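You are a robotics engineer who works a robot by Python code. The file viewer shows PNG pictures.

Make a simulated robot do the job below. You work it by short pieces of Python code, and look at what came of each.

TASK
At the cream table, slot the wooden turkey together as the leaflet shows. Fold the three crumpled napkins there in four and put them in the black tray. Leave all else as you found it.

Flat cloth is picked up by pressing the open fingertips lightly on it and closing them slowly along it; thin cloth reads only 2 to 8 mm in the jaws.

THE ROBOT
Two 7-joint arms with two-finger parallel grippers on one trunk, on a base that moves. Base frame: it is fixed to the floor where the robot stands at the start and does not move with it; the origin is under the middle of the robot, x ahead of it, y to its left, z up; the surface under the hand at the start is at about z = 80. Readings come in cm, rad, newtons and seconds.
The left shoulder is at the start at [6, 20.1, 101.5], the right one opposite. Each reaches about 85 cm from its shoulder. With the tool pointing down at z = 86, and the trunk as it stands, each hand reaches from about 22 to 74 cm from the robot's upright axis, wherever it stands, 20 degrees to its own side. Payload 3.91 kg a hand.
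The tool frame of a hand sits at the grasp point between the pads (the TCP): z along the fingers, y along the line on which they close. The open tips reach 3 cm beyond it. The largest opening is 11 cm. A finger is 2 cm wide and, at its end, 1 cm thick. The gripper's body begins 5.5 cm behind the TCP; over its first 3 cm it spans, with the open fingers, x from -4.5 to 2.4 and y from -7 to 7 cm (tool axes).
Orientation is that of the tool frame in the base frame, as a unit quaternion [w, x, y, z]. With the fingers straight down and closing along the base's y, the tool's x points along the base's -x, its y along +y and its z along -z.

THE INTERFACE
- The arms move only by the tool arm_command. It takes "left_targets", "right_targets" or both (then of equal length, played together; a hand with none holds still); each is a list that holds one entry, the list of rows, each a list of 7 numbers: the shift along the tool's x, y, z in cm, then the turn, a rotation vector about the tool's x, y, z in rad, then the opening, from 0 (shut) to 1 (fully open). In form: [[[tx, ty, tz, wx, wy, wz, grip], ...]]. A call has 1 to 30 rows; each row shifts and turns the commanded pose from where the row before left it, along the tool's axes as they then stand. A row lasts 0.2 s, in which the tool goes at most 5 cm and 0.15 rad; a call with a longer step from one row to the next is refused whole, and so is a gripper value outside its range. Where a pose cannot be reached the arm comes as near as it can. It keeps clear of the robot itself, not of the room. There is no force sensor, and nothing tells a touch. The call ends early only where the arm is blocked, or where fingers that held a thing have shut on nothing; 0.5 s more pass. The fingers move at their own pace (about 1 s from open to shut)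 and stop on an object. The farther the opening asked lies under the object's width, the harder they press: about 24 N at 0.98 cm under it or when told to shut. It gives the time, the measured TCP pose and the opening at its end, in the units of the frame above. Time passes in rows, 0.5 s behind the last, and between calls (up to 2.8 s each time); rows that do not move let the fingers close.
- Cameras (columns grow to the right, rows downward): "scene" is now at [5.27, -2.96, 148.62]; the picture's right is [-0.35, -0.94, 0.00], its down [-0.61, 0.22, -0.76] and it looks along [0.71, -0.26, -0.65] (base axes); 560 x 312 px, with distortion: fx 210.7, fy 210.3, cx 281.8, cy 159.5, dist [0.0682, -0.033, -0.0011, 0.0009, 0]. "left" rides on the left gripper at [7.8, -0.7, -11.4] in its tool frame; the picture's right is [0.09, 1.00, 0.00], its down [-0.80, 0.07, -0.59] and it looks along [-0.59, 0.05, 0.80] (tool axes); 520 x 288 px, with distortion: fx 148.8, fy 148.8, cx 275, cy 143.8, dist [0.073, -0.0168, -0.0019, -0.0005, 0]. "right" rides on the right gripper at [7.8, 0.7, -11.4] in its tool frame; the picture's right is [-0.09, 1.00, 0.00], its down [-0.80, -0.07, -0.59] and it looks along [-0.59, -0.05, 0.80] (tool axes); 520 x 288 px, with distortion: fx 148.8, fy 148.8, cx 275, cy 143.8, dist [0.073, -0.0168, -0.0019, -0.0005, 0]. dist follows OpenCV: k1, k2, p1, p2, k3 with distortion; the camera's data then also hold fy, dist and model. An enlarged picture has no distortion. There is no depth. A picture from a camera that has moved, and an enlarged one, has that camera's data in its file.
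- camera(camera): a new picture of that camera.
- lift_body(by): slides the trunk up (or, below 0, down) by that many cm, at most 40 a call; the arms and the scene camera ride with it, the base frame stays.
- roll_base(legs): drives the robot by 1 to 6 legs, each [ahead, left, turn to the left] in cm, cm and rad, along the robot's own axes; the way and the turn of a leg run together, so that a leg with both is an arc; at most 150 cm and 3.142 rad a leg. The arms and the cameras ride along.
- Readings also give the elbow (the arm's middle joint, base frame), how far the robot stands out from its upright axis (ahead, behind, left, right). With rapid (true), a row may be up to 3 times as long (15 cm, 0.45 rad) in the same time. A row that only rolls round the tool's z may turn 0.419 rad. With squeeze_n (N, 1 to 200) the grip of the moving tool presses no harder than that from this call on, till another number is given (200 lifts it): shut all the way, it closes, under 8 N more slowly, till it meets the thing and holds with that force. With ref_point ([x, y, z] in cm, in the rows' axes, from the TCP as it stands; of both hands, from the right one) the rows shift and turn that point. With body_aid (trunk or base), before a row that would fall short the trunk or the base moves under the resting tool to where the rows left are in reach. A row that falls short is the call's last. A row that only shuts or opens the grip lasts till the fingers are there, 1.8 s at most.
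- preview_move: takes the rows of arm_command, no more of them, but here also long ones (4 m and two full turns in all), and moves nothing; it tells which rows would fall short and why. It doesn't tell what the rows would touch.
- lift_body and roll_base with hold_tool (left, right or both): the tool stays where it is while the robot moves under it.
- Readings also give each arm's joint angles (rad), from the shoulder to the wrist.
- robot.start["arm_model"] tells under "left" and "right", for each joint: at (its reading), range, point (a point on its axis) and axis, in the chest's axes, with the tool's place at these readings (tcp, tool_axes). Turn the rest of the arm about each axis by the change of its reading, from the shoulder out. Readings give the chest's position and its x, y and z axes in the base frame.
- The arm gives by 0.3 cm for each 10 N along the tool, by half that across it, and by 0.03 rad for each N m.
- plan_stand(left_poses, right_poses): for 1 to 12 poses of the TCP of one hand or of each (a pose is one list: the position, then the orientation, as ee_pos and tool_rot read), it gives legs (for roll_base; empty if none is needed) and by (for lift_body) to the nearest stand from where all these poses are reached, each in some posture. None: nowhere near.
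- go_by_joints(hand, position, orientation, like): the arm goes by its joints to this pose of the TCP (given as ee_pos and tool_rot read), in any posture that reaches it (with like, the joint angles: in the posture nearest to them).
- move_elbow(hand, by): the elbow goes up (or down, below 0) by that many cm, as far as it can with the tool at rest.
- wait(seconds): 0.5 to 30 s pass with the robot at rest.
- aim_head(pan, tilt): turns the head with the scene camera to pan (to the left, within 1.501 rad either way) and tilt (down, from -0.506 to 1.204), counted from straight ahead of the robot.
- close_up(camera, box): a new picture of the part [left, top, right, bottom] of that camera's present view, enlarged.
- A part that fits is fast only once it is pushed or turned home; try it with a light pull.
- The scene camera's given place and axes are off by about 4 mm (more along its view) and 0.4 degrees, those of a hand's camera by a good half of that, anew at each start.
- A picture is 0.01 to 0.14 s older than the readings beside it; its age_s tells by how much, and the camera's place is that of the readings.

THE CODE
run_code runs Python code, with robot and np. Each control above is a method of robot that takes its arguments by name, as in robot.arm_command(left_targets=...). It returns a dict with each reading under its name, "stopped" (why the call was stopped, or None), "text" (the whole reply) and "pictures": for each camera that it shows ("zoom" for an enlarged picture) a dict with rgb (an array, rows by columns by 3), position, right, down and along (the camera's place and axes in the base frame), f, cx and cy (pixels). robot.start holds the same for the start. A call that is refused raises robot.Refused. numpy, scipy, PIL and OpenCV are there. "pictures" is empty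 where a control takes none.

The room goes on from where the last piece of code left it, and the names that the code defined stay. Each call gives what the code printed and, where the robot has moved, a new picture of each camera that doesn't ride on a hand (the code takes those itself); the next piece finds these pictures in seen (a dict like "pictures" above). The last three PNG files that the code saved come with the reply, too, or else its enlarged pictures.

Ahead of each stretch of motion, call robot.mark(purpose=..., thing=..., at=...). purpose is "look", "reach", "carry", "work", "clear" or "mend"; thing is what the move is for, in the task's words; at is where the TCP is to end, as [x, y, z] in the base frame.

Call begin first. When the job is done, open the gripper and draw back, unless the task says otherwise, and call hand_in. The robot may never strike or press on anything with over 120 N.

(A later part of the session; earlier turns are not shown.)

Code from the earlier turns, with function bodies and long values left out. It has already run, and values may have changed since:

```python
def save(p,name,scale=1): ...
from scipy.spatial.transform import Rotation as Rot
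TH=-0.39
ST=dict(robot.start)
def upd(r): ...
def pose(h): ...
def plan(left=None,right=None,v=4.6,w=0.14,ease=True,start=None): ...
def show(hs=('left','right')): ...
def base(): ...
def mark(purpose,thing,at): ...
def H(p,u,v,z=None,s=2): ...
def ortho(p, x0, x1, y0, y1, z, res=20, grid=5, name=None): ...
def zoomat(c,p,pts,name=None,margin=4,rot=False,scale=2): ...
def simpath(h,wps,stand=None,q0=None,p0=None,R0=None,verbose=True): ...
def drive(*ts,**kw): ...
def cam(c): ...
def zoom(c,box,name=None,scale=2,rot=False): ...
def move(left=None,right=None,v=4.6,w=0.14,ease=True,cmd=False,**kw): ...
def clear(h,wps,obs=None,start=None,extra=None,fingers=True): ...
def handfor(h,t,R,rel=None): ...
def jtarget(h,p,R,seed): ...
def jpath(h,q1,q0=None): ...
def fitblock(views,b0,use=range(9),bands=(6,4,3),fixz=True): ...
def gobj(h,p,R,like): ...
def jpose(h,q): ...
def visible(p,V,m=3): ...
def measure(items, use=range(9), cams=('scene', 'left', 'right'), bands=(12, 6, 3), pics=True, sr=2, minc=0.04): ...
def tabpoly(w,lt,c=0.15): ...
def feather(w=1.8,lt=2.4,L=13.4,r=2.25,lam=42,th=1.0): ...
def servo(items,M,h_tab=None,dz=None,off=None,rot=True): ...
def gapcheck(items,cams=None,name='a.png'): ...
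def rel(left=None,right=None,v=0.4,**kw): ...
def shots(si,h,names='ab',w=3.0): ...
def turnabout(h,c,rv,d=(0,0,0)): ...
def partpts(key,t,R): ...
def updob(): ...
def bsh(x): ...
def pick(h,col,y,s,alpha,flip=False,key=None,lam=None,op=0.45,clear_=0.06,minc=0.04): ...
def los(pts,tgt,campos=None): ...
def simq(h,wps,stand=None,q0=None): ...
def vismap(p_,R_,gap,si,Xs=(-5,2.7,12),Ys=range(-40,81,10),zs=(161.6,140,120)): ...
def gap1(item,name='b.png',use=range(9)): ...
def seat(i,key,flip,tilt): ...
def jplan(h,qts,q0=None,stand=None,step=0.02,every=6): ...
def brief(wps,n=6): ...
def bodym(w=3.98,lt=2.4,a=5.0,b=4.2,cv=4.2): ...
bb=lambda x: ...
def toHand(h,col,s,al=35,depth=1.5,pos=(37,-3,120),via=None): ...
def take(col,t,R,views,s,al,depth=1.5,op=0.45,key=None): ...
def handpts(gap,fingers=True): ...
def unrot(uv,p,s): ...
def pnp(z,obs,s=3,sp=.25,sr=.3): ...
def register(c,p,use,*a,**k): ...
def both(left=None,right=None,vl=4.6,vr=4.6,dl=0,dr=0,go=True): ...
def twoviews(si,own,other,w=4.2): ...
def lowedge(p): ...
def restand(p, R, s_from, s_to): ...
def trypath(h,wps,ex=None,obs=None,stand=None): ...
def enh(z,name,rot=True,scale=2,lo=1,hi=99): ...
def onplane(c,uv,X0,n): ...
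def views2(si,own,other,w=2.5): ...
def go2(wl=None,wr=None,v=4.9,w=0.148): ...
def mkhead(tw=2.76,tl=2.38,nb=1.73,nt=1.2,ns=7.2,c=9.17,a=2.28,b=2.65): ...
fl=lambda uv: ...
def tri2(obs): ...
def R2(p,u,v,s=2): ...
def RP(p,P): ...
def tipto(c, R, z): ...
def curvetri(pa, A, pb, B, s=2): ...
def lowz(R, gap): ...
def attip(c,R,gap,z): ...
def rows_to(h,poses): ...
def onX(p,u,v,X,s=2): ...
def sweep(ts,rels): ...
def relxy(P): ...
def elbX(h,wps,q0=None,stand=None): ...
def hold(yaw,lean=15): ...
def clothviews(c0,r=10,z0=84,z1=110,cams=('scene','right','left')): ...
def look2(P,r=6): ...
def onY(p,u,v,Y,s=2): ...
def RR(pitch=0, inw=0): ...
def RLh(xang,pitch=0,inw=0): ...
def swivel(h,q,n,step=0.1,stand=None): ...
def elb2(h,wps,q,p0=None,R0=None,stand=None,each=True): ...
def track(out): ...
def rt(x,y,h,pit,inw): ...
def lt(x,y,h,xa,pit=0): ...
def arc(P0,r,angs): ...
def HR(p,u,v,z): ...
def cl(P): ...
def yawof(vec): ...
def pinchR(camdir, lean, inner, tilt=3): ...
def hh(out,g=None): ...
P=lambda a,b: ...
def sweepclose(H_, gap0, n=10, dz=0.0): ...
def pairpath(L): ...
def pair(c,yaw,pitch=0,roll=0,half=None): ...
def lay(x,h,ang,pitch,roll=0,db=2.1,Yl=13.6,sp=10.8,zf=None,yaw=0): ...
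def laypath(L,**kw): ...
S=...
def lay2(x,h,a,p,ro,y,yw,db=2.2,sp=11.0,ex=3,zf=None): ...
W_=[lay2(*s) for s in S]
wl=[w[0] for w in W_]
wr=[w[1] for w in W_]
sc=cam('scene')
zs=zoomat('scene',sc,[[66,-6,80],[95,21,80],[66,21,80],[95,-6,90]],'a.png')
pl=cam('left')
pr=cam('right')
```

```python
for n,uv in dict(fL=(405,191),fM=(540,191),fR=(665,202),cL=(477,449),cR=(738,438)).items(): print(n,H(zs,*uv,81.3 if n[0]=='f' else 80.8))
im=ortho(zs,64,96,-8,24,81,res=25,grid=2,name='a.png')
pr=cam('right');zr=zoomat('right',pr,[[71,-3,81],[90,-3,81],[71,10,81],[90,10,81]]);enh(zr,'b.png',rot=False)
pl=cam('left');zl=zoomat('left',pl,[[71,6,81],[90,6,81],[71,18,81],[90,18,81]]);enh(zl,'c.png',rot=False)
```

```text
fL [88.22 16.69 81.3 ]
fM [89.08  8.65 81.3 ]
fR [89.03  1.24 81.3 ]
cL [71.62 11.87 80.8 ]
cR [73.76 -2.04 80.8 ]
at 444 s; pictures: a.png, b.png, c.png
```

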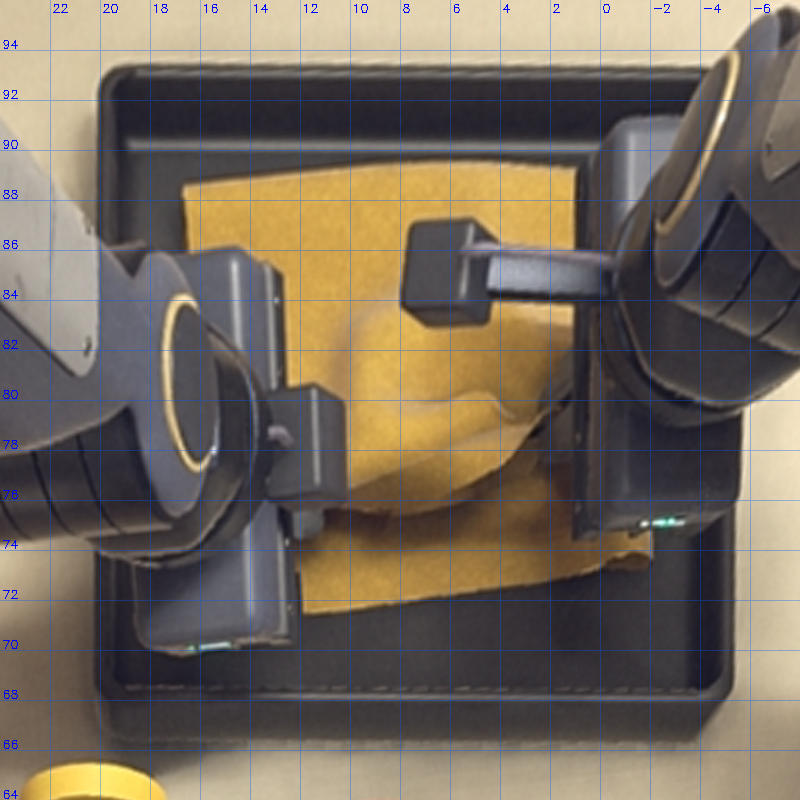

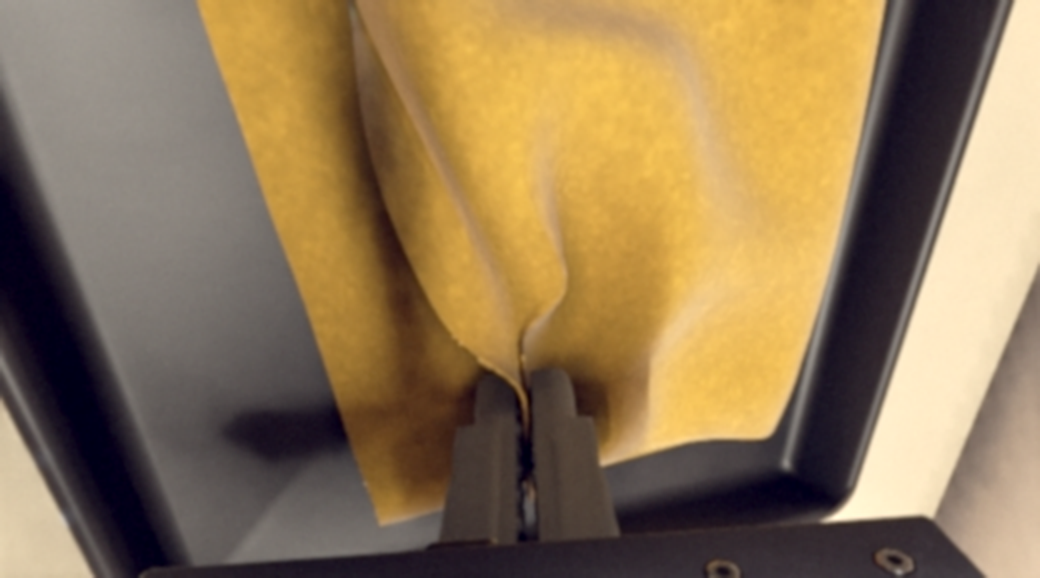

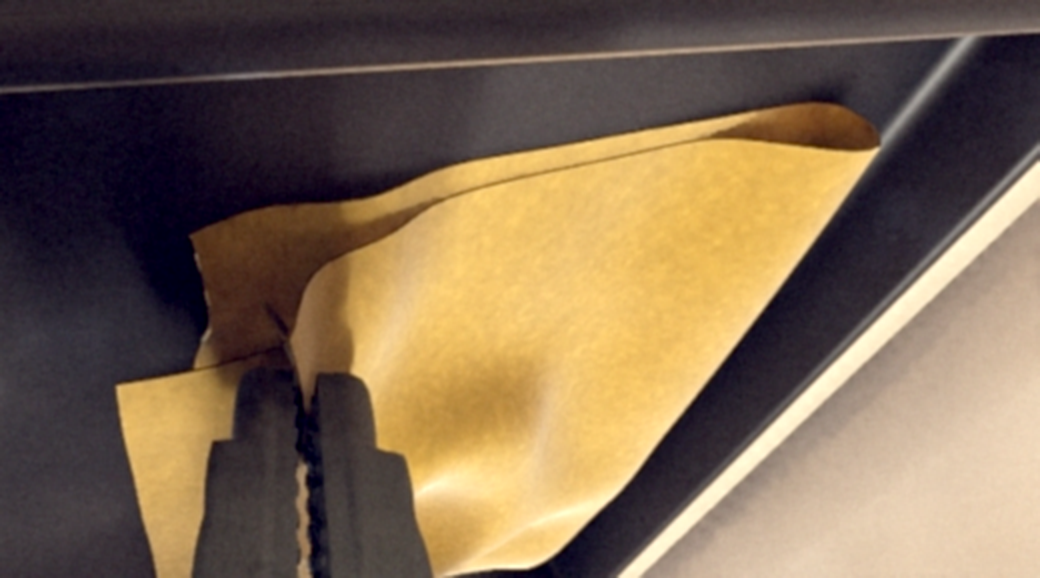

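```python
a=lay2(74.3,1.45,180,20,9,12.0,5,db=1.7)
mark('work','fold the yellow napkin in four',a[1][0])
r=move([a[0]],[a[1]],v=1.0)
ux=np.array([-np.cos(np.radians(5)),-np.sin(np.radians(5)),0])
mark('clear','yellow napkin',a[1][0]+ux*4+[0,0,12])
g=2.2/11
wl=[(a[0][0]+ux*0.5,a[0][1],g*.5),(a[0][0]+ux*1.0,a[0][1],g),(a[0][0]+ux*1.1+[0,0,.1],a[0][1],g)]
wr=[(a[1][0]+ux*0.5,a[1][1],g*.5),(a[1][0]+ux*1.0,a[1][1],g),(a[1][0]+ux*1.1+[0,0,.1],a[1][1],g)]
r=move(wl,wr,v=0.4,ease=False)
pr=cam('right');zr=zoomat('right',pr,[[71,-3,81],[90,-3,81],[71,10,81],[90,10,81]]);enh(zr,'b.png',rot=False)
pl=cam('left');zl=zoomat('left',pl,[[71,6,81],[90,6,81],[71,18,81],[90,18,81]]);enh(zl,'c.png',rot=False)
sc=cam('scene');zs=zoomat('scene',sc,[[66,-6,80],[95,21,80],[66,21,80],[95,-6,90]],'a.png')
show()
```

```text
left p [72.   12.93 84.5 ] z [ 0.4  -0.34 -0.85] y [0.91 0.07 0.4 ] gap 2.2 q [-0.297, 1.145, -0.068, 1.792, 0.209, -0.22, -1.531] elb [ 57.46  30.65 130.8 ]
right p [74.83  0.8  84.78] z [ 0.33  0.12 -0.93] y [0.94 0.07 0.34] gap 2.17 q [-0.248, 1.066, -0.3, 1.703, 0.34, 0.08, 1.176] elb [ 54.9   -4.68 132.4 ]
at 446 s; pictures: scene, b.png, c.png, a.png
```

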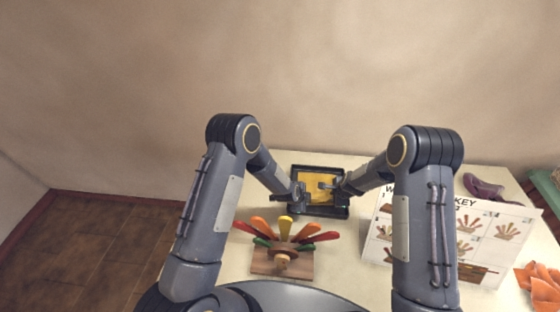

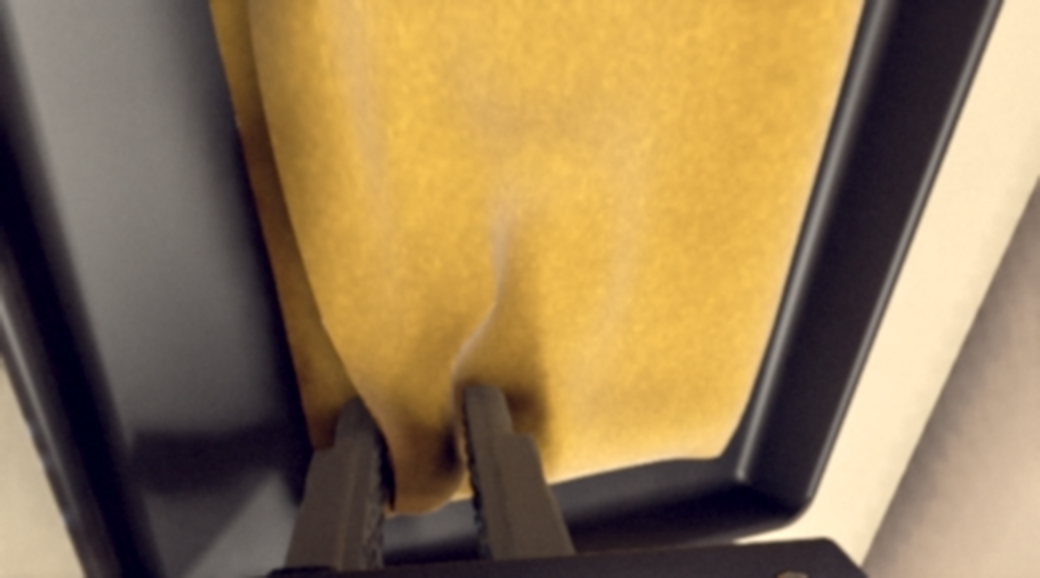

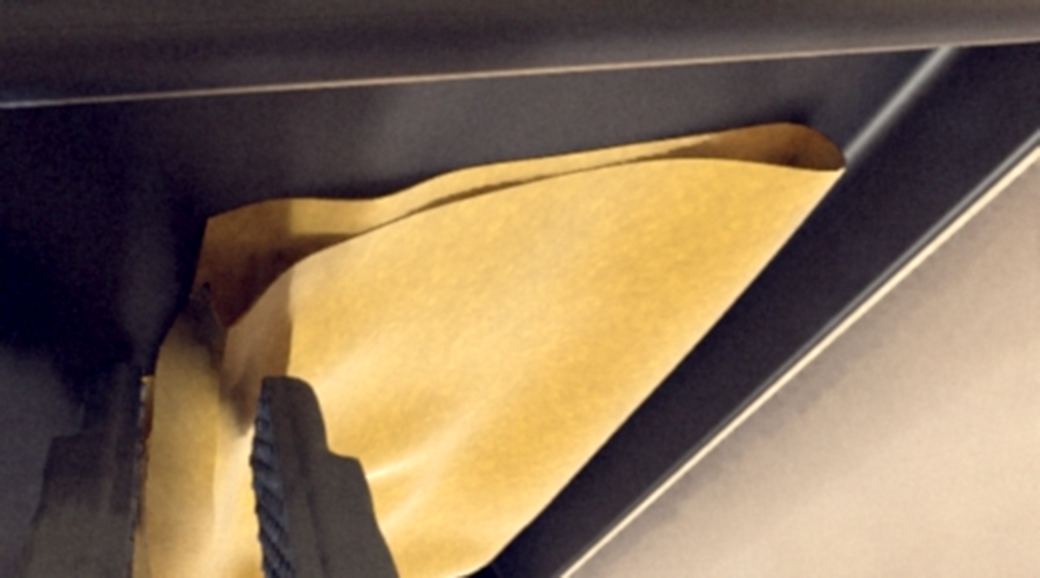

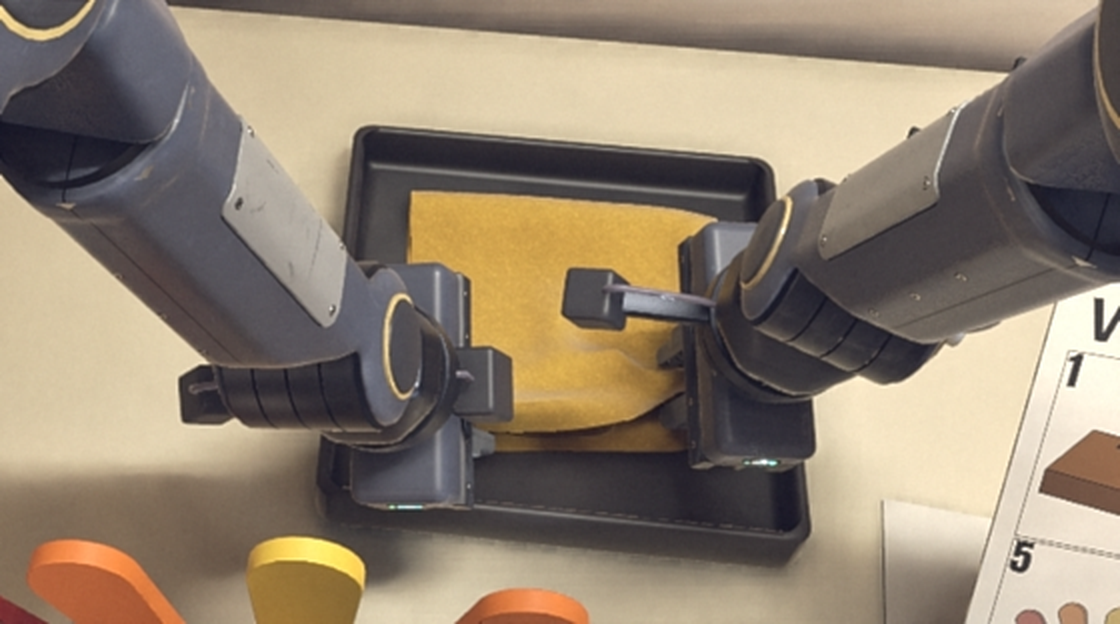

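```python
(pL,RL_),(pR,RR_)=pose('left'),pose('right');g=3.0/11
wl=[(pL+ux*0.9+[0,0,0.5],RL_,g),(pL+ux*1.6+[0,0,3],RL_,g),(pL+[0,3,14],RL_,g),(pL+[0,10,28],RL_,g)]
wr=[(pR+ux*1.6+[0,0,0.2],RR_,g),(pR+ux*2.8+[0,0,2.5],RR_,g),(pR+[-1,1,14],RR_,g),(pR+[-1,1,28],RR_,g)]
hh(plan(wl,wr));simpath('right',wr);simpath('left',wl);clear('right',wr);clear('left',wl)
```

```text
hand to hand (np.float64(2.5), 0)
right [73.2  0.7 85. ] err 0.00 q [-0.24  1.05 -0.29  1.76  0.34  0.04  1.17] elb [ 55.  -5. 133.] wr [ 66.  -2. 104.] leaf 8.4 margin 0.90
right [72.   0.6 87.3] err 0.00 q [-0.28  0.98 -0.31  1.82  0.34  0.06  1.18] elb [ 53.  -5. 135.] wr [ 65.  -2. 106.] leaf 8.7 margin 0.83
right [73.8  1.8 98.8] err 0.00 q [-0.56  0.78 -0.55  1.78  0.33  0.38  1.29] elb [ 47.  -2. 141.] wr [ 67.  -1. 118.] leaf 9.1 margin 0.83
right [ 73.8   1.8 112.8] err 0.00 q [-0.81  0.58 -0.77  1.64  0.2   0.77  1.45] elb [ 39.  -2. 146.] wr [ 67.  -1. 132.] leaf 12.1 margin 0.90
left [71.1 12.9 85. ] err 0.00 q [-0.31  1.13 -0.07  1.81  0.21 -0.22 -1.53] elb [ 57.  30. 131.] wr [ 63.  20. 102.] leaf 28.8 margin 0.84
left [70.4 12.8 87.5] err 0.00 q [-0.35  1.06 -0.09  1.86  0.24 -0.2  -1.52] elb [ 56.  30. 134.] wr [ 62.  20. 105.] leaf 27.8 margin 0.79
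left [72.  15.9 98.5] err 0.00 q [-0.46  0.76 -0.22  1.9   0.26  0.09 -1.53] elb [ 49.  33. 141.] wr [ 64.  23. 116.] leaf 27.0 margin 0.75
left [ 72.   22.9 112.5] err 0.00 q [-0.59  0.39 -0.42  1.84  0.15  0.52 -1.49] elb [ 39.  39. 146.] wr [ 64.  30. 130.] leaf 28.1 margin 0.75
{'leaflet': (np.float64(3.9), array([73.1,  0.6, 85.3]), array([ -4.,  -4., -17.])), 'turkey': (np.float64(8.0), array([72.2,  0.6, 87. ]), array([  2.6,  -5.4, -12. ])), 'block': (np.float64(12.1), array([73.1,  0.6, 85.3]), array([ 2.4, -5.8, -5.5])), 'tray': (np.float64(0.1), array([73.1,  0.6, 85.3]), array([0. , 2.5, 3. ])), 'wall': (np.float64(27.5), array([73.9,  0.7, 84.9]), array([-2.4,  5.8, -5.5]))}
{'leaflet': (np.float64(20.5), array([70.4, 12.9, 87.7]), array([-4.7, -1.8, -7.5])), 'turkey': (np.float64(3.4), array([71.2, 12.9, 85. ]), array([  0.,  -4., -22.])), 'block': (np.float64(7.3), array([71.2, 12.9, 85. ]), array([ 2.4, -5.8, -5.5])), 'tray': (np.float64(0.0), array([70.9, 12.8, 85.9]), array([-0.5, -1.5,  2.5])), 'wall': (np.float64(29.6), array([72. , 16. , 98.7]), array([1. , 2.5, 3. ]))}
at 446 s; pictures: none, as the robot has not moved
```

```python
def abouttip(p,R,d,dR): 
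    t=p+R.apply([0,0,3])+np.array(d);R2_=dR*R;return t-R2_.apply([0,0,3]),R2_
ry=lambda a:Rot.from_euler('y',a,degrees=True)
wl=[(*abouttip(pL,RL_,ux*0.9+[0,0,0.5],ry(2)),g),(*abouttip(pL,RL_,ux*1.6+[0,0,3],ry(5)),g),(*abouttip(pL,RL_,[0,3,14],ry(8)),g),(*abouttip(pL,RL_,[0,12,28],ry(8)),g)]
wr=[(pR+ux*1.6+[0,0,0.2],RR_,g),(pR+ux*2.8+[0,0,2.5],RR_,g),(pR+[-1,1,14],RR_,g),(pR+[-1,-3,30],RR_,g)]
hh(plan(wl,wr));clear('left',wl);clear('right',wr)
mark('clear','yellow napkin',wr[-1][0])
r=move(wl[:2],wr[:2],v=1.0)
r=move(wl[2:],wr[2:],v=4.5)
sc=cam('scene');zs=zoomat('scene',sc,[[66,-6,80],[95,21,80],[66,21,80],[95,-6,85]],'a.png')
pr=cam('right');zr=zoomat('right',pr,[[66,-6,80],[93,21,80],[66,21,80],[93,-6,80]]);enh(zr,'b.png',rot=False)
pl=cam('left');zl=zoomat('left',pl,[[66,-6,80],[93,21,80],[66,21,80],[93,-6,80]]);enh(zl,'c.png',rot=False)
show()
```

```text
hand to hand (np.float64(2.5), 0)
{'leaflet': (np.float64(20.7), array([70.7, 12.9, 87.9]), array([-4.7, -1.8, -7.5])), 'turkey': (np.float64(4.1), array([71.2, 12.9, 85. ]), array([  0.,  -4., -22.])), 'block': (np.float64(7.6), array([71.2, 12.9, 85. ]), array([ 2.4, -5.8, -5.5])), 'tray': (np.float64(0.2), array([71. , 12.8, 86. ]), array([-0.5, -1.5,  2.5])), 'wall': (np.float64(28.7), array([72.4, 16.1, 98.8]), array([ 2.4,  5.8, -5.5]))}
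{'leaflet': (np.float64(3.9), array([73.1,  0.7, 85.2]), array([ -4.,  -4., -17.])), 'turkey': (np.float64(8.0), array([72.2,  0.6, 86.9]), array([  2.6,  -5.4, -12. ])), 'block': (np.float64(12.1), array([73.1,  0.7, 85.2]), array([ 2.4, -5.8, -5.5])), 'tray': (np.float64(0.1), array([73.1,  0.7, 85.2]), array([0. , 2.5, 3. ])), 'wall': (np.float64(27.5), array([73.9,  0.7, 84.9]), array([-2.4,  5.8, -5.5]))}
left p [ 72.49  24.9  112.66] z [ 0.28 -0.34 -0.9 ] y [0.96 0.08 0.27] gap 2.97 q [-0.464, 0.401, -0.349, 1.744, 0.129, 0.723, -1.471] elb [ 40.32  40.25 145.8 ]
right p [ 73.64  -2.21 114.78] z [ 0.34  0.12 -0.93] y [0.93 0.06 0.35] gap 2.97 q [-0.77, 0.496, -0.784, 1.63, 0.159, 0.817, 1.395] elb [ 37.76  -4.8  146.4 ]
at 450 s; pictures: scene, a.png, b.png, c.png
```

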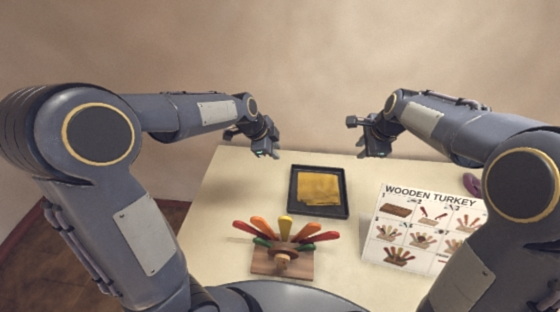

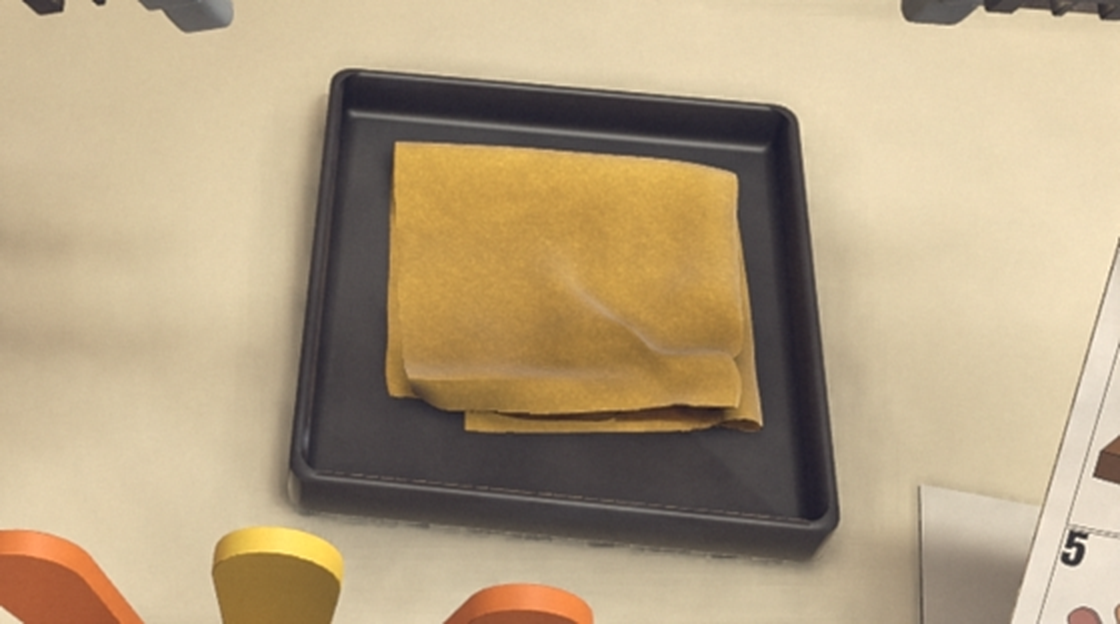

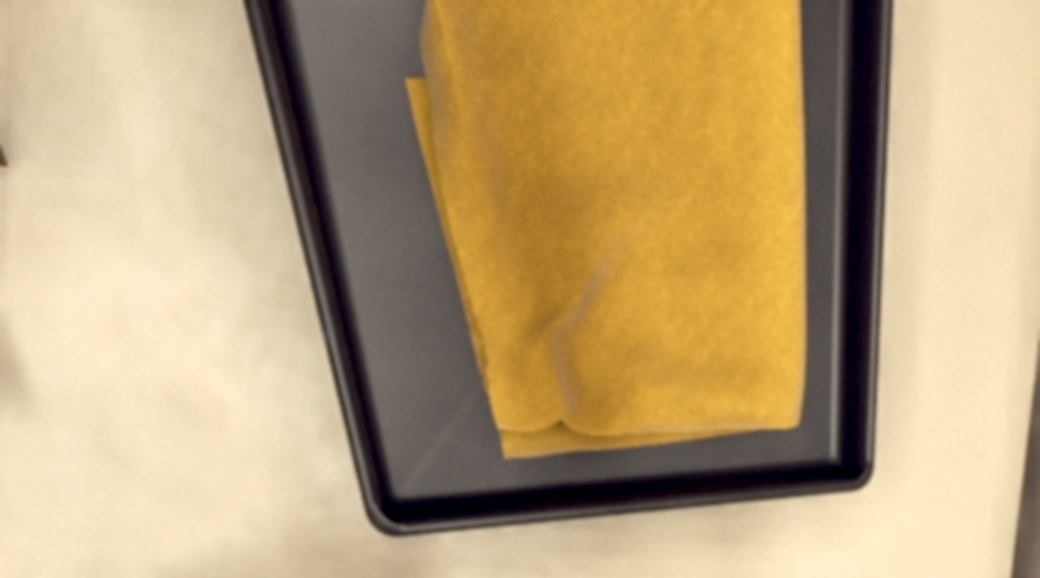

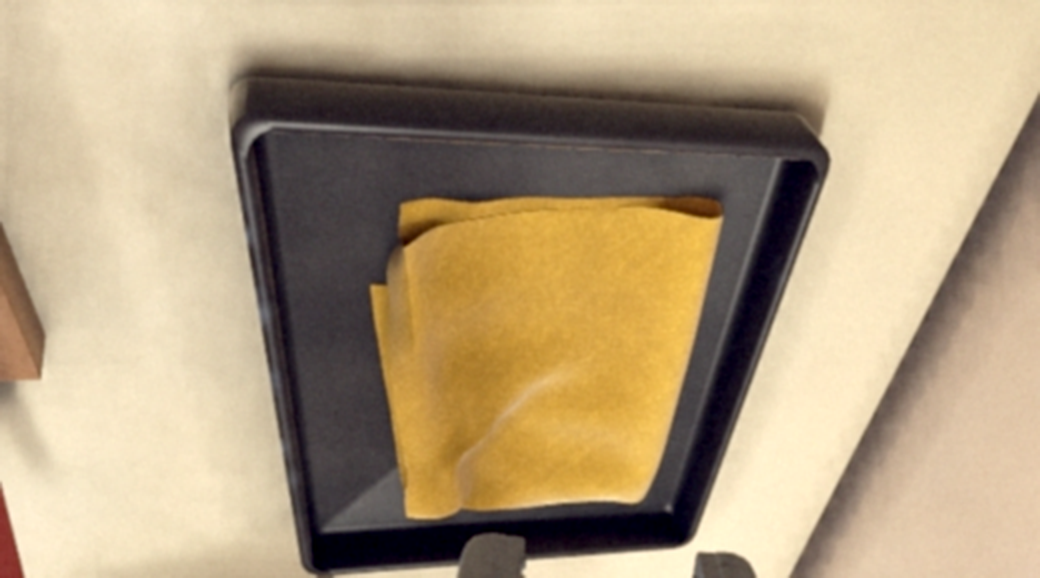

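```python
z1=zoomat('scene',sc,[[71,10,81],[77,17,82]],'a.png')
z2=zoomat('left',pl,[[71,10,81],[77,17,82]]);enh(z2,'b.png',rot=False)
im=ortho(zs,64,96,-8,24,81.2,res=25,grid=2,name='c.png')
```

```text
at 450 s; pictures: a.png, b.png, c.png
```

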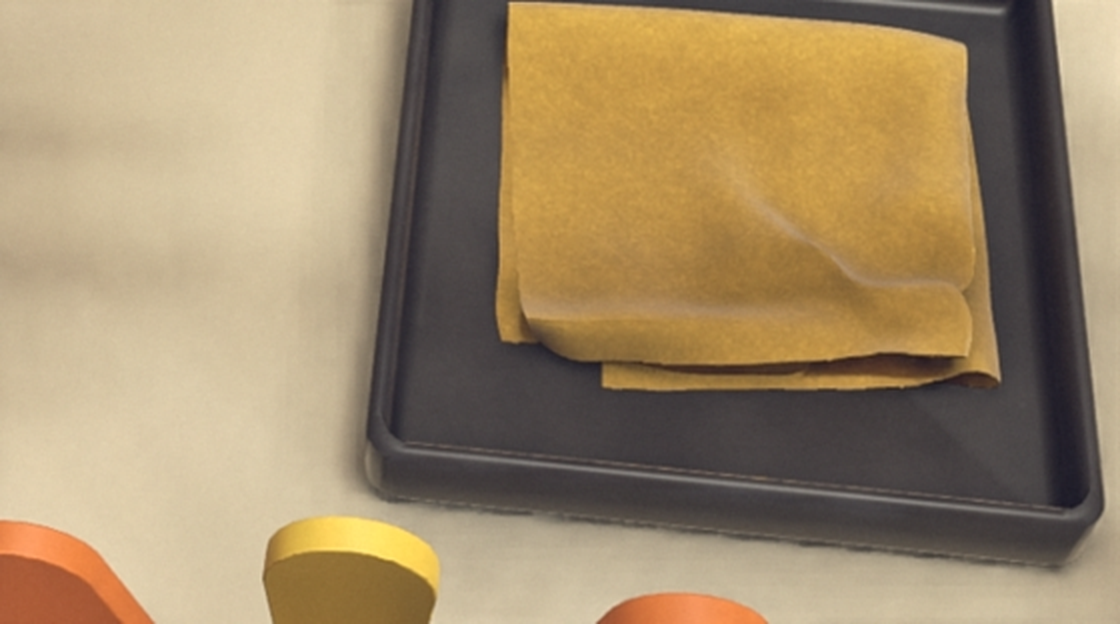

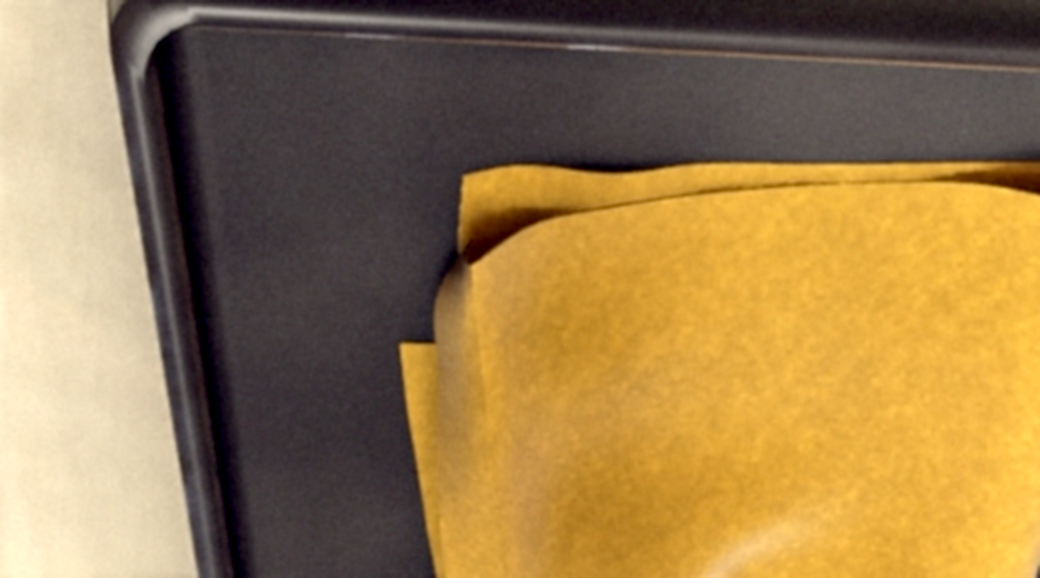

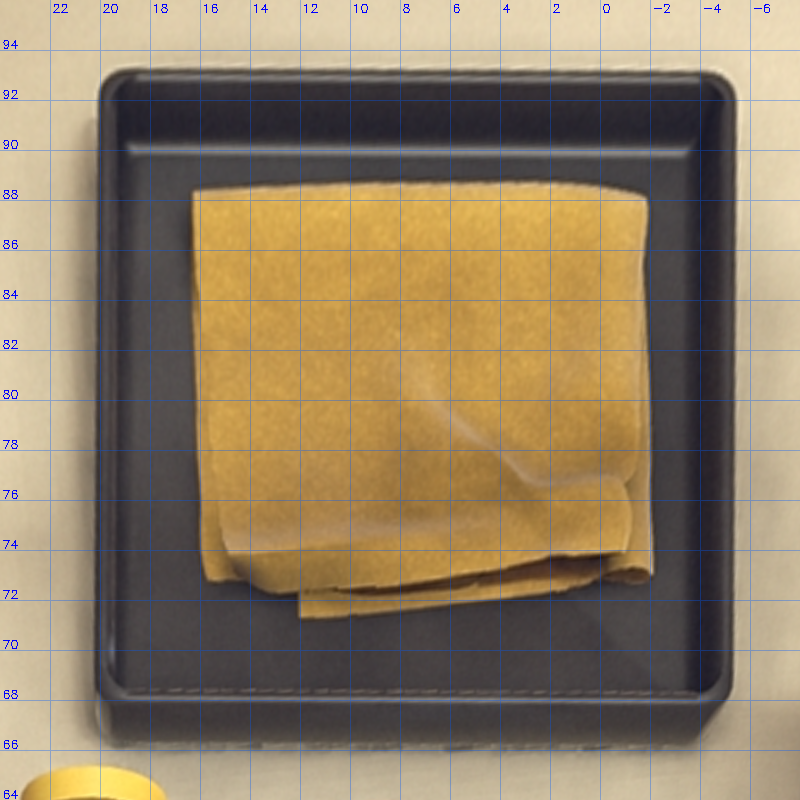

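```python
sc=cam('scene');save(sc,'a.png',2)
z1=zoom('scene',[500,235,560,312],'b.png')
pr=cam('right');save(pr,'c.png',2)
print(base(),ST['text'][:1500])
```

```text
[21.04 15.64 -0.04] taken
at 450 s; pictures: a.png, b.png, c.png
```

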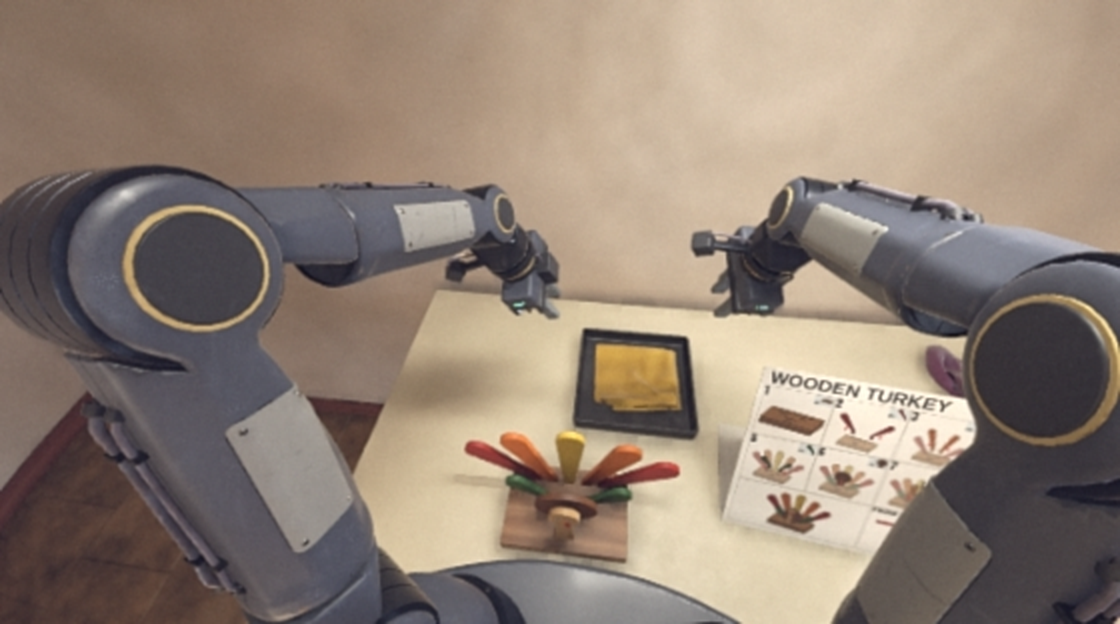

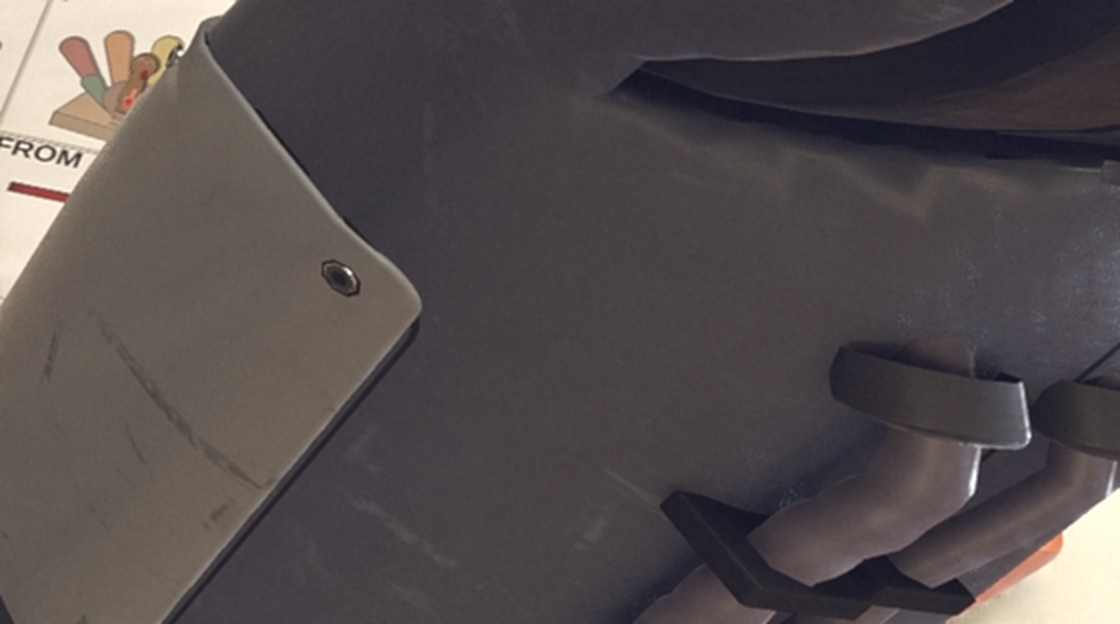

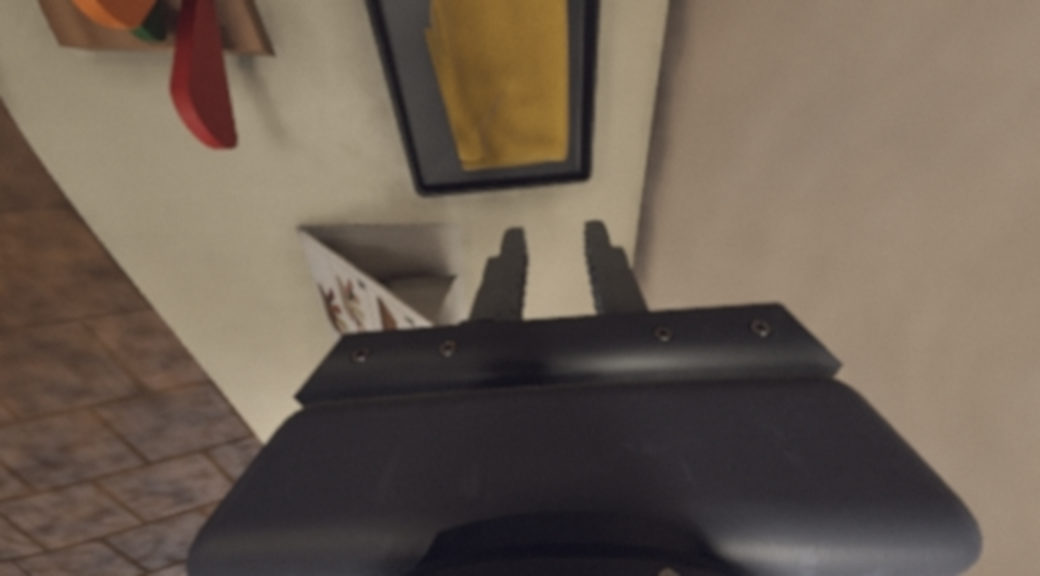

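```python
save(robot.start['pictures']['scene'],'a.png',2)
print({k:v for k,v in ST.items() if k not in('text',)})
print(TH)
```

```text
{'stopped': None, 't': 450.1, 'left_ee_pos': [76.51, -4.53, 112.66], 'left_tool_rot': [0.216, 0.802, 0.553, -0.068], 'left_finger_gap': 2.97, 'left_joint angles': [-0.464, 0.401, -0.349, 1.744, 0.129, 0.723, -1.471], 'left_elbow': [52.6, 21.9, 145.8], 'right_ee_pos': [67.27, -30.04, 114.78], 'right_tool_rot': [0.116, 0.793, 0.581, 0.144], 'right_finger_gap': 2.97, 'right_joint angles': [-0.77, 0.496, -0.784, 1.63, 0.159, 0.817, 1.395], 'right_elbow': [33.1, -18.8, 146.4], 'trunk travel left (down, up)': [-59.0, 0.0], 'robot x, y, heading': [25.41, 6.47, -0.434], 'stands out': [57.0, 29.0, 31.0, 30.0], 'chest position': [25.91, 6.58, 114.56], 'chest axes': [[0.9046, -0.4263, -0.0019], [0.4263, 0.9046, -0.0001], [0.0017, -0.0007, 1.0]], 'head pan, tilt': [0.15, 0.852], 'pictures': {'scene': {'position': array([  5.27,  -2.96, 148.62]), 'right': array([-0.35, -0.94,  0.  ]), 'down': array([-0.61,  0.22, -0.76]), 'along': array([ 0.71, -0.26, -0.65]), 'f': 210.7, 'cx': 281.8, 'cy': 159.5, 'fy': 210.3, 'dist': array([ 0.07, -0.03, -0.  ,  0.  ,  0.  ]), 'model': 'radial', 'age_s': 0.043, 'rgb': array([[[133, 111,  99],
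        [133, 113,  99],
        [133, 113,  99],
        ...,
        [139, 118, 100],
        [139, 119, 100],
        [140, 119, 101]],

       [[133, 111,  97],
        [134, 113,  99],
        [134, 113,  99],
        ...,
        [141, 119, 102],
        [139, 119, 102],
        [140, 120, 102]],

       [[132, 111,  97],
        [133, 113,  98],
        [134, 113, 100],
        ...,
        [140, 117, 100],
        [140, 119, 102],
        [140, 119, 102]],

       ...,

       [[ 78,  59,  54],
        [ 77,  57,  51],
        [ 80,  59,  55],
        ...,
        [ 97,  76,  62],
        [ 95,  74,  62],
        [ 92,  72,  60]],

       [[ 79,  58,  53],
        [ 80,  59,  52],
        [ 82,  60,  55],
        ...,
        [ 98,  76,  63],
        [ 96,  73,  61],
        [ 93,  72,  61]],

       [[ 85,  63,  57],
        [ 84,  63,  55],
        [ 86,  64,  55],
        ...,
        [ 97,  74,  62],
        [ 93,  71,  60],
        [ 92,  71,  61]]], shape=(312, 560, 3), dtype=uint8)}, 'right': {'position': array([ 35.54, -34.84, 106.71]), 'right': array([0.09, 1.  , 0.  ]), 'down': array([ 0.8 , -0.07,  0.59]), 'along': array([ 0.59, -0.05, -0.81]), 'f': 148.8, 'cx': 275.0, 'cy': 143.8, 'fy': 148.8, 'dist': array([ 0.07, -0.02, -0.  , -0.  ,  0.  ]), 'model': 'radial', 'age_s': 0.038, 'rgb': array([[[142, 131, 120],
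        [123, 110, 100],
        [ 95,  79,  69],
        ...,
        [ 74,  54,  42],
        [ 73,  54,  42],
        [ 71,  52,  40]],

       [[121, 108,  97],
        [103,  88,  78],
        [ 83,  65,  55],
        ...,
        [ 73,  53,  42],
        [ 72,  53,  42],
        [ 71,  52,  41]],

       [[ 93,  79,  68],
        [ 81,  65,  54],
        [ 73,  55,  44],
        ...,
        [ 72,  53,  41],
        [ 72,  53,  42],
        [ 73,  54,  43]],

       ...,

       [[ 59,  53,  51],
        [ 74,  68,  65],
        [ 97,  90,  84],
        ...,
        [ 87,  71,  62],
        [ 88,  71,  63],
        [ 88,  72,  63]],

       [[ 42,  38,  38],
        [ 47,  43,  42],
        [ 59,  54,  51],
        ...,
        [ 88,  72,  63],
        [ 88,  72,  63],
        [ 88,  72,  62]],

       [[ 40,  37,  39],
        [ 41,  38,  38],
        [ 42,  38,  38],
        ...,
        [ 87,  73,  63],
        [ 88,  74,  63],
        [ 88,  72,  63]]], shape=(288, 520, 3), dtype=uint8)}, 'left': {'position': array([ 32.99,  36.24, 126.67]), 'right': array([-0.09,  1.  , -0.  ]), 'down': array([0.8 , 0.07, 0.59]), 'along': array([ 0.59,  0.05, -0.81]), 'f': 148.8, 'cx': 275.0, 'cy': 143.8, 'fy': 148.8, 'dist': array([ 0.07, -0.02, -0.  , -0.  ,  0.  ]), 'model': 'radial', 'age_s': 0.041, 'rgb': array([[[188, 173, 147],
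        [188, 174, 147],
        [188, 174, 147],
        ...,
        [ 65,  48,  41],
        [ 68,  48,  42],
        [ 64,  44,  39]],

       [[187, 172, 146],
        [188, 174, 148],
        [189, 174, 148],
        ...,
        [ 65,  47,  41],
        [ 66,  48,  41],
        [ 67,  48,  43]],

       [[184, 171, 143],
        [187, 173, 146],
        [190, 173, 146],
        ...,
        [ 66,  46,  40],
        [ 67,  49,  42],
        [ 68,  49,  44]],

       ...,

       [[195, 174, 152],
        [195, 178, 153],
        [194, 175, 153],
        ...,
        [112,  99,  90],
        [110,  97,  89],
        [110,  96,  89]],

       [[196, 176, 153],
        [195, 177, 155],
        [196, 177, 155],
        ...,
        [112,  99,  92],
        [111,  99,  91],
        [113,  99,  91]],

       [[197, 178, 156],
        [196, 177, 155],
        [195, 176, 155],
        ...,
        [112,  98,  91],
        [110,  98,  90],
        [115, 100,  93]]], shape=(288, 520, 3), dtype=uint8)}}, 'arm_model': {'left': {'at': [0.0356, 0.11572, -0.09041, 1.31336, -0.33772, 1.66365, -0.16354], 'range': [[-2.25147, 2.25147], [-1.46608, 2.05949], [-2.56563, 2.56563], [0.03491, 2.6529], [-2.86234, 2.86234], [-2.00713, 2.00713], [-3.00197, 3.00197]], 'point': [[5.87, 14.62, -15.09], [5.85, 20.14, 0.03], [7.0, 23.63, 9.48], [9.7, 31.78, 31.53], [19.51, 33.42, 32.45], [40.34, 36.89, 34.42], [40.34, 36.88, 27.42]], 'axis': [[-0.0014, 0.3429, 0.9394], [-0.0351, 0.9388, -0.3427], [-0.114, -0.3445, -0.9319], [-0.1247, 0.9355, -0.3306], [-0.9822, -0.1636, -0.0926], [-0.1642, 0.9864, -0.0007], [0.0001, 0.0007, 1.0]], 'slides': [False, False, False, False, False, False, False], 'tcp': [40.34, 36.87, 13.92], 'tool_axes': [[-1.0, -0.0015, 0.0001], [-0.0015, 1.0, -0.0007], [-0.0001, -0.0007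, -1.0]]}, 'right': {'at': [0.04887, 0.3159, -0.24976, 1.70938, -0.29775, 1.04545, -0.14382], 'range': [[-2.25147, 2.25147], [-1.46608, 2.05949], [-2.56563, 2.56563], [0.03491, 2.6529], [-2.86234, 2.86234], [-2.00713, 2.00713], [-3.00197, 3.00197]], 'point': [[5.87, -14.62, -15.09], [5.85, -20.14, 0.03], [8.98, -23.59, 9.04], [16.29, -31.64, 30.05], [24.85, -32.86, 25.05], [43.03, -35.46, 14.43], [43.04, -35.45, 7.43]], 'axis': [[0.0014, 0.3429, -0.9394], [0.0484, 0.9382, 0.3426], [0.309, -0.3402, 0.8881], [0.2817, 0.9247, 0.2562], [0.857, -0.1224, -0.5006], [0.1427, 0.9898, 0.0023], [0.0013, 0.0021, -1.0]], 'slides': [False, False, False, False, False, False, False], 'tcp': [43.05, -35.42, -6.07], 'tool_axes': [[-1.0, -0.0006, -0.0013], [-0.0006, 1.0, 0.0021], [0.0013, 0.0021, -1.0]]}}, "right joints allow a turn about the tool's z of": [2.269, -4.887], 'taken': '', "left joints allow a turn about the tool's z of": [2.443, -5.236], 'stopped in row 1 (right hand)': 'the held thing left the tool; the commanded pose is now the measured one'}
-0.39
at 450 s; pictures: a.png
```

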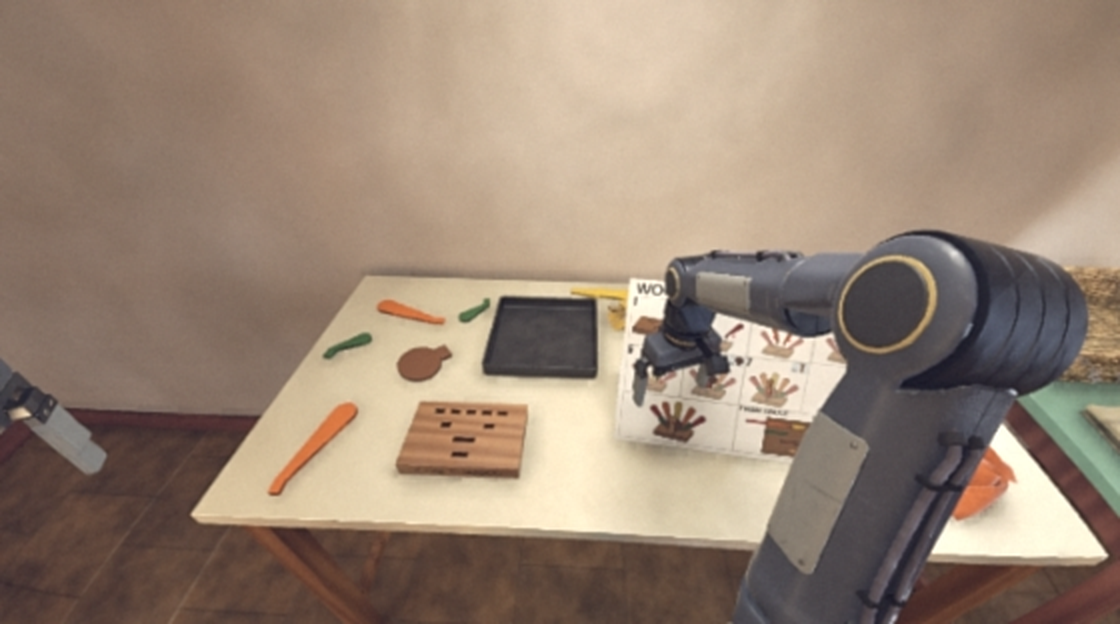

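```python
L_=[]
def scan(n,o,d=0):
    if isinstance(o,dict):
        if 'rgb' in o and 'along' in o:
            if o['rgb'].shape[:2]==(312,560) and o.get('f',0)<215: L_.append((n,o))
        elif d<2:
            for k,v in list(o.items()): scan(n+'.'+str(k),v,d+1)
    elif isinstance(o,(list,tuple)) and d<2 and len(o)<400:
        for i,v in enumerate(o): scan(n+'[%d]'%i,v,d+1)
for n,o in list(globals().items()):
    if not n.startswith('__') and n!='L_': scan(n,o)
for n,o in L_: print(n,np.round(o['position']),np.round(o['along'],2),'cam' in o)
import os;print(os.listdir('.'))
```

```text
seen.scene [ 31.   6. 160.] [ 0.63 -0.19 -0.75] False
S0 [  5.  -3. 149.] [ 0.71 -0.26 -0.65] False
ST.pictures.scene [  5.  -3. 149.] [ 0.71 -0.26 -0.65] False
S1 [  5.  -3. 148.] [ 0.72 -0.22 -0.66] False
S0t [  6.  -1. 149.] [ 0.76  0.03 -0.65] False
S2 [  5.  -3. 161.] [ 0.72 -0.22 -0.66] False
S3 [ 20. -38. 161.] [ 0.66  0.35 -0.66] False
S4 [ 20. -38. 162.] [ 0.66  0.35 -0.66] False
sc [ 26.  18. 161.] [ 0.66  0.07 -0.75] True
S5 [ 19. -37. 162.] [ 0.66  0.36 -0.66] True
S6 [ 19. -37. 162.] [ 0.66  0.36 -0.66] True
S7 [ 19. -37. 161.] [ 0.66  0.36 -0.66] True
S8 [  7.  19. 160.] [ 0.66  0.   -0.75] True
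S9 [ 24.  23. 160.] [ 0.6   0.28 -0.75] True
S10 [ 24.  23. 160.] [ 0.6   0.28 -0.75] True
Sx [  5.  23. 161.] [ 0.66  0.01 -0.75] True
NP.sc0 [ 20. -38. 161.] [ 0.62  0.22 -0.75] True
['now.json', '.link', '.new', 'a.png', '.mark', 'c.png', 's.png', 'z0.png', '.shown', 'd.png', 'l0.png', 'printed.txt', 'pics', 'r0.png', 'b.png']
at 450 s; pictures: none, as the robot has not moved
```

```python
mark('look','floor on the way to the orange napkin',pose('right')[0])
r=upd(robot.aim_head(pan=-1.5,tilt=0.85))
sc=cam('scene');save(sc,'a.png',2)
im=ortho(sc,-70,60,-150,10,0,res=5,grid=20,name='b.png')
```

```text
at 452 s; pictures: scene, a.png, b.png
```

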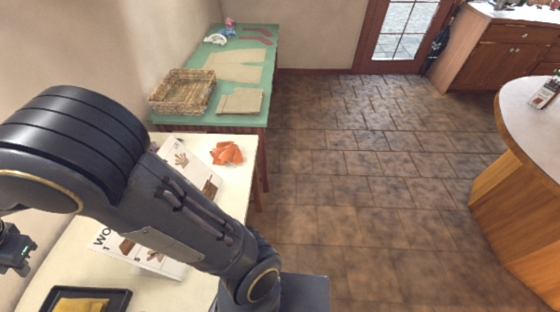

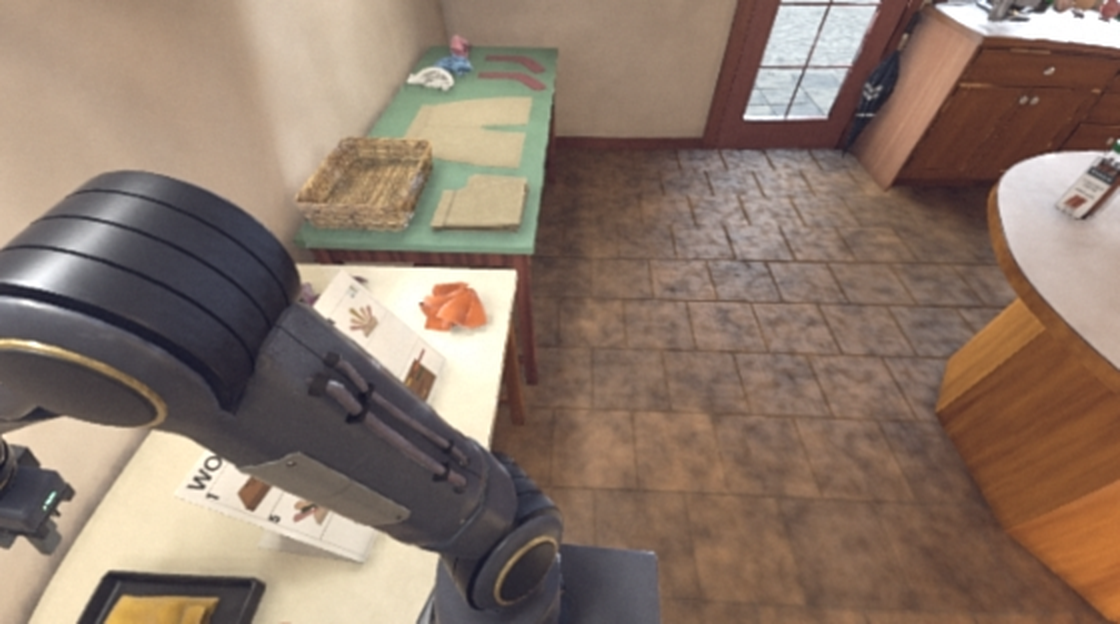

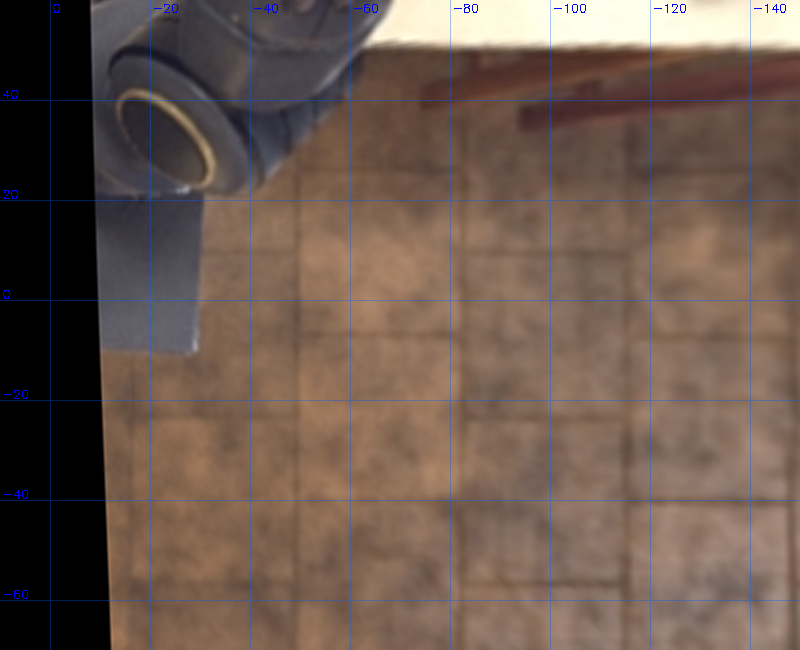

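```python
O1=zoomat('scene',sc,[[40,-56,80],[58,-75,86]],'b.png')
mark('reach','orange napkin',[50,-58,113])
r=drive((9,0,-2),(2,-63,0))
r=upd(robot.aim_head(pan=0.0,tilt=1.0))
sc=cam('scene');O2=zoomat('scene',sc,[[40,-56,80],[58,-75,86]],'a.png')
pl=cam('left');save(pl,'c.png',2)
show()
```

```text
base [  1.91 -61.18] -0.7 None
left p [ 52.38 -50.73 112.63] z [ 0.29 -0.33 -0.9 ] y [0.96 0.11 0.27] gap 2.97 q [-0.466, 0.4, -0.349, 1.747, 0.127, 0.721, -1.471] elb [ 19.59 -36.6  145.9 ]
right p [ 54.66 -77.75 114.8 ] z [ 0.34  0.14 -0.93] y [0.93 0.1  0.35] gap 2.97 q [-0.77, 0.496, -0.782, 1.63, 0.159, 0.819, 1.395] elb [ 18.86 -81.66 146.4 ]
at 459 s; pictures: scene, b.png, a.png, c.png
```

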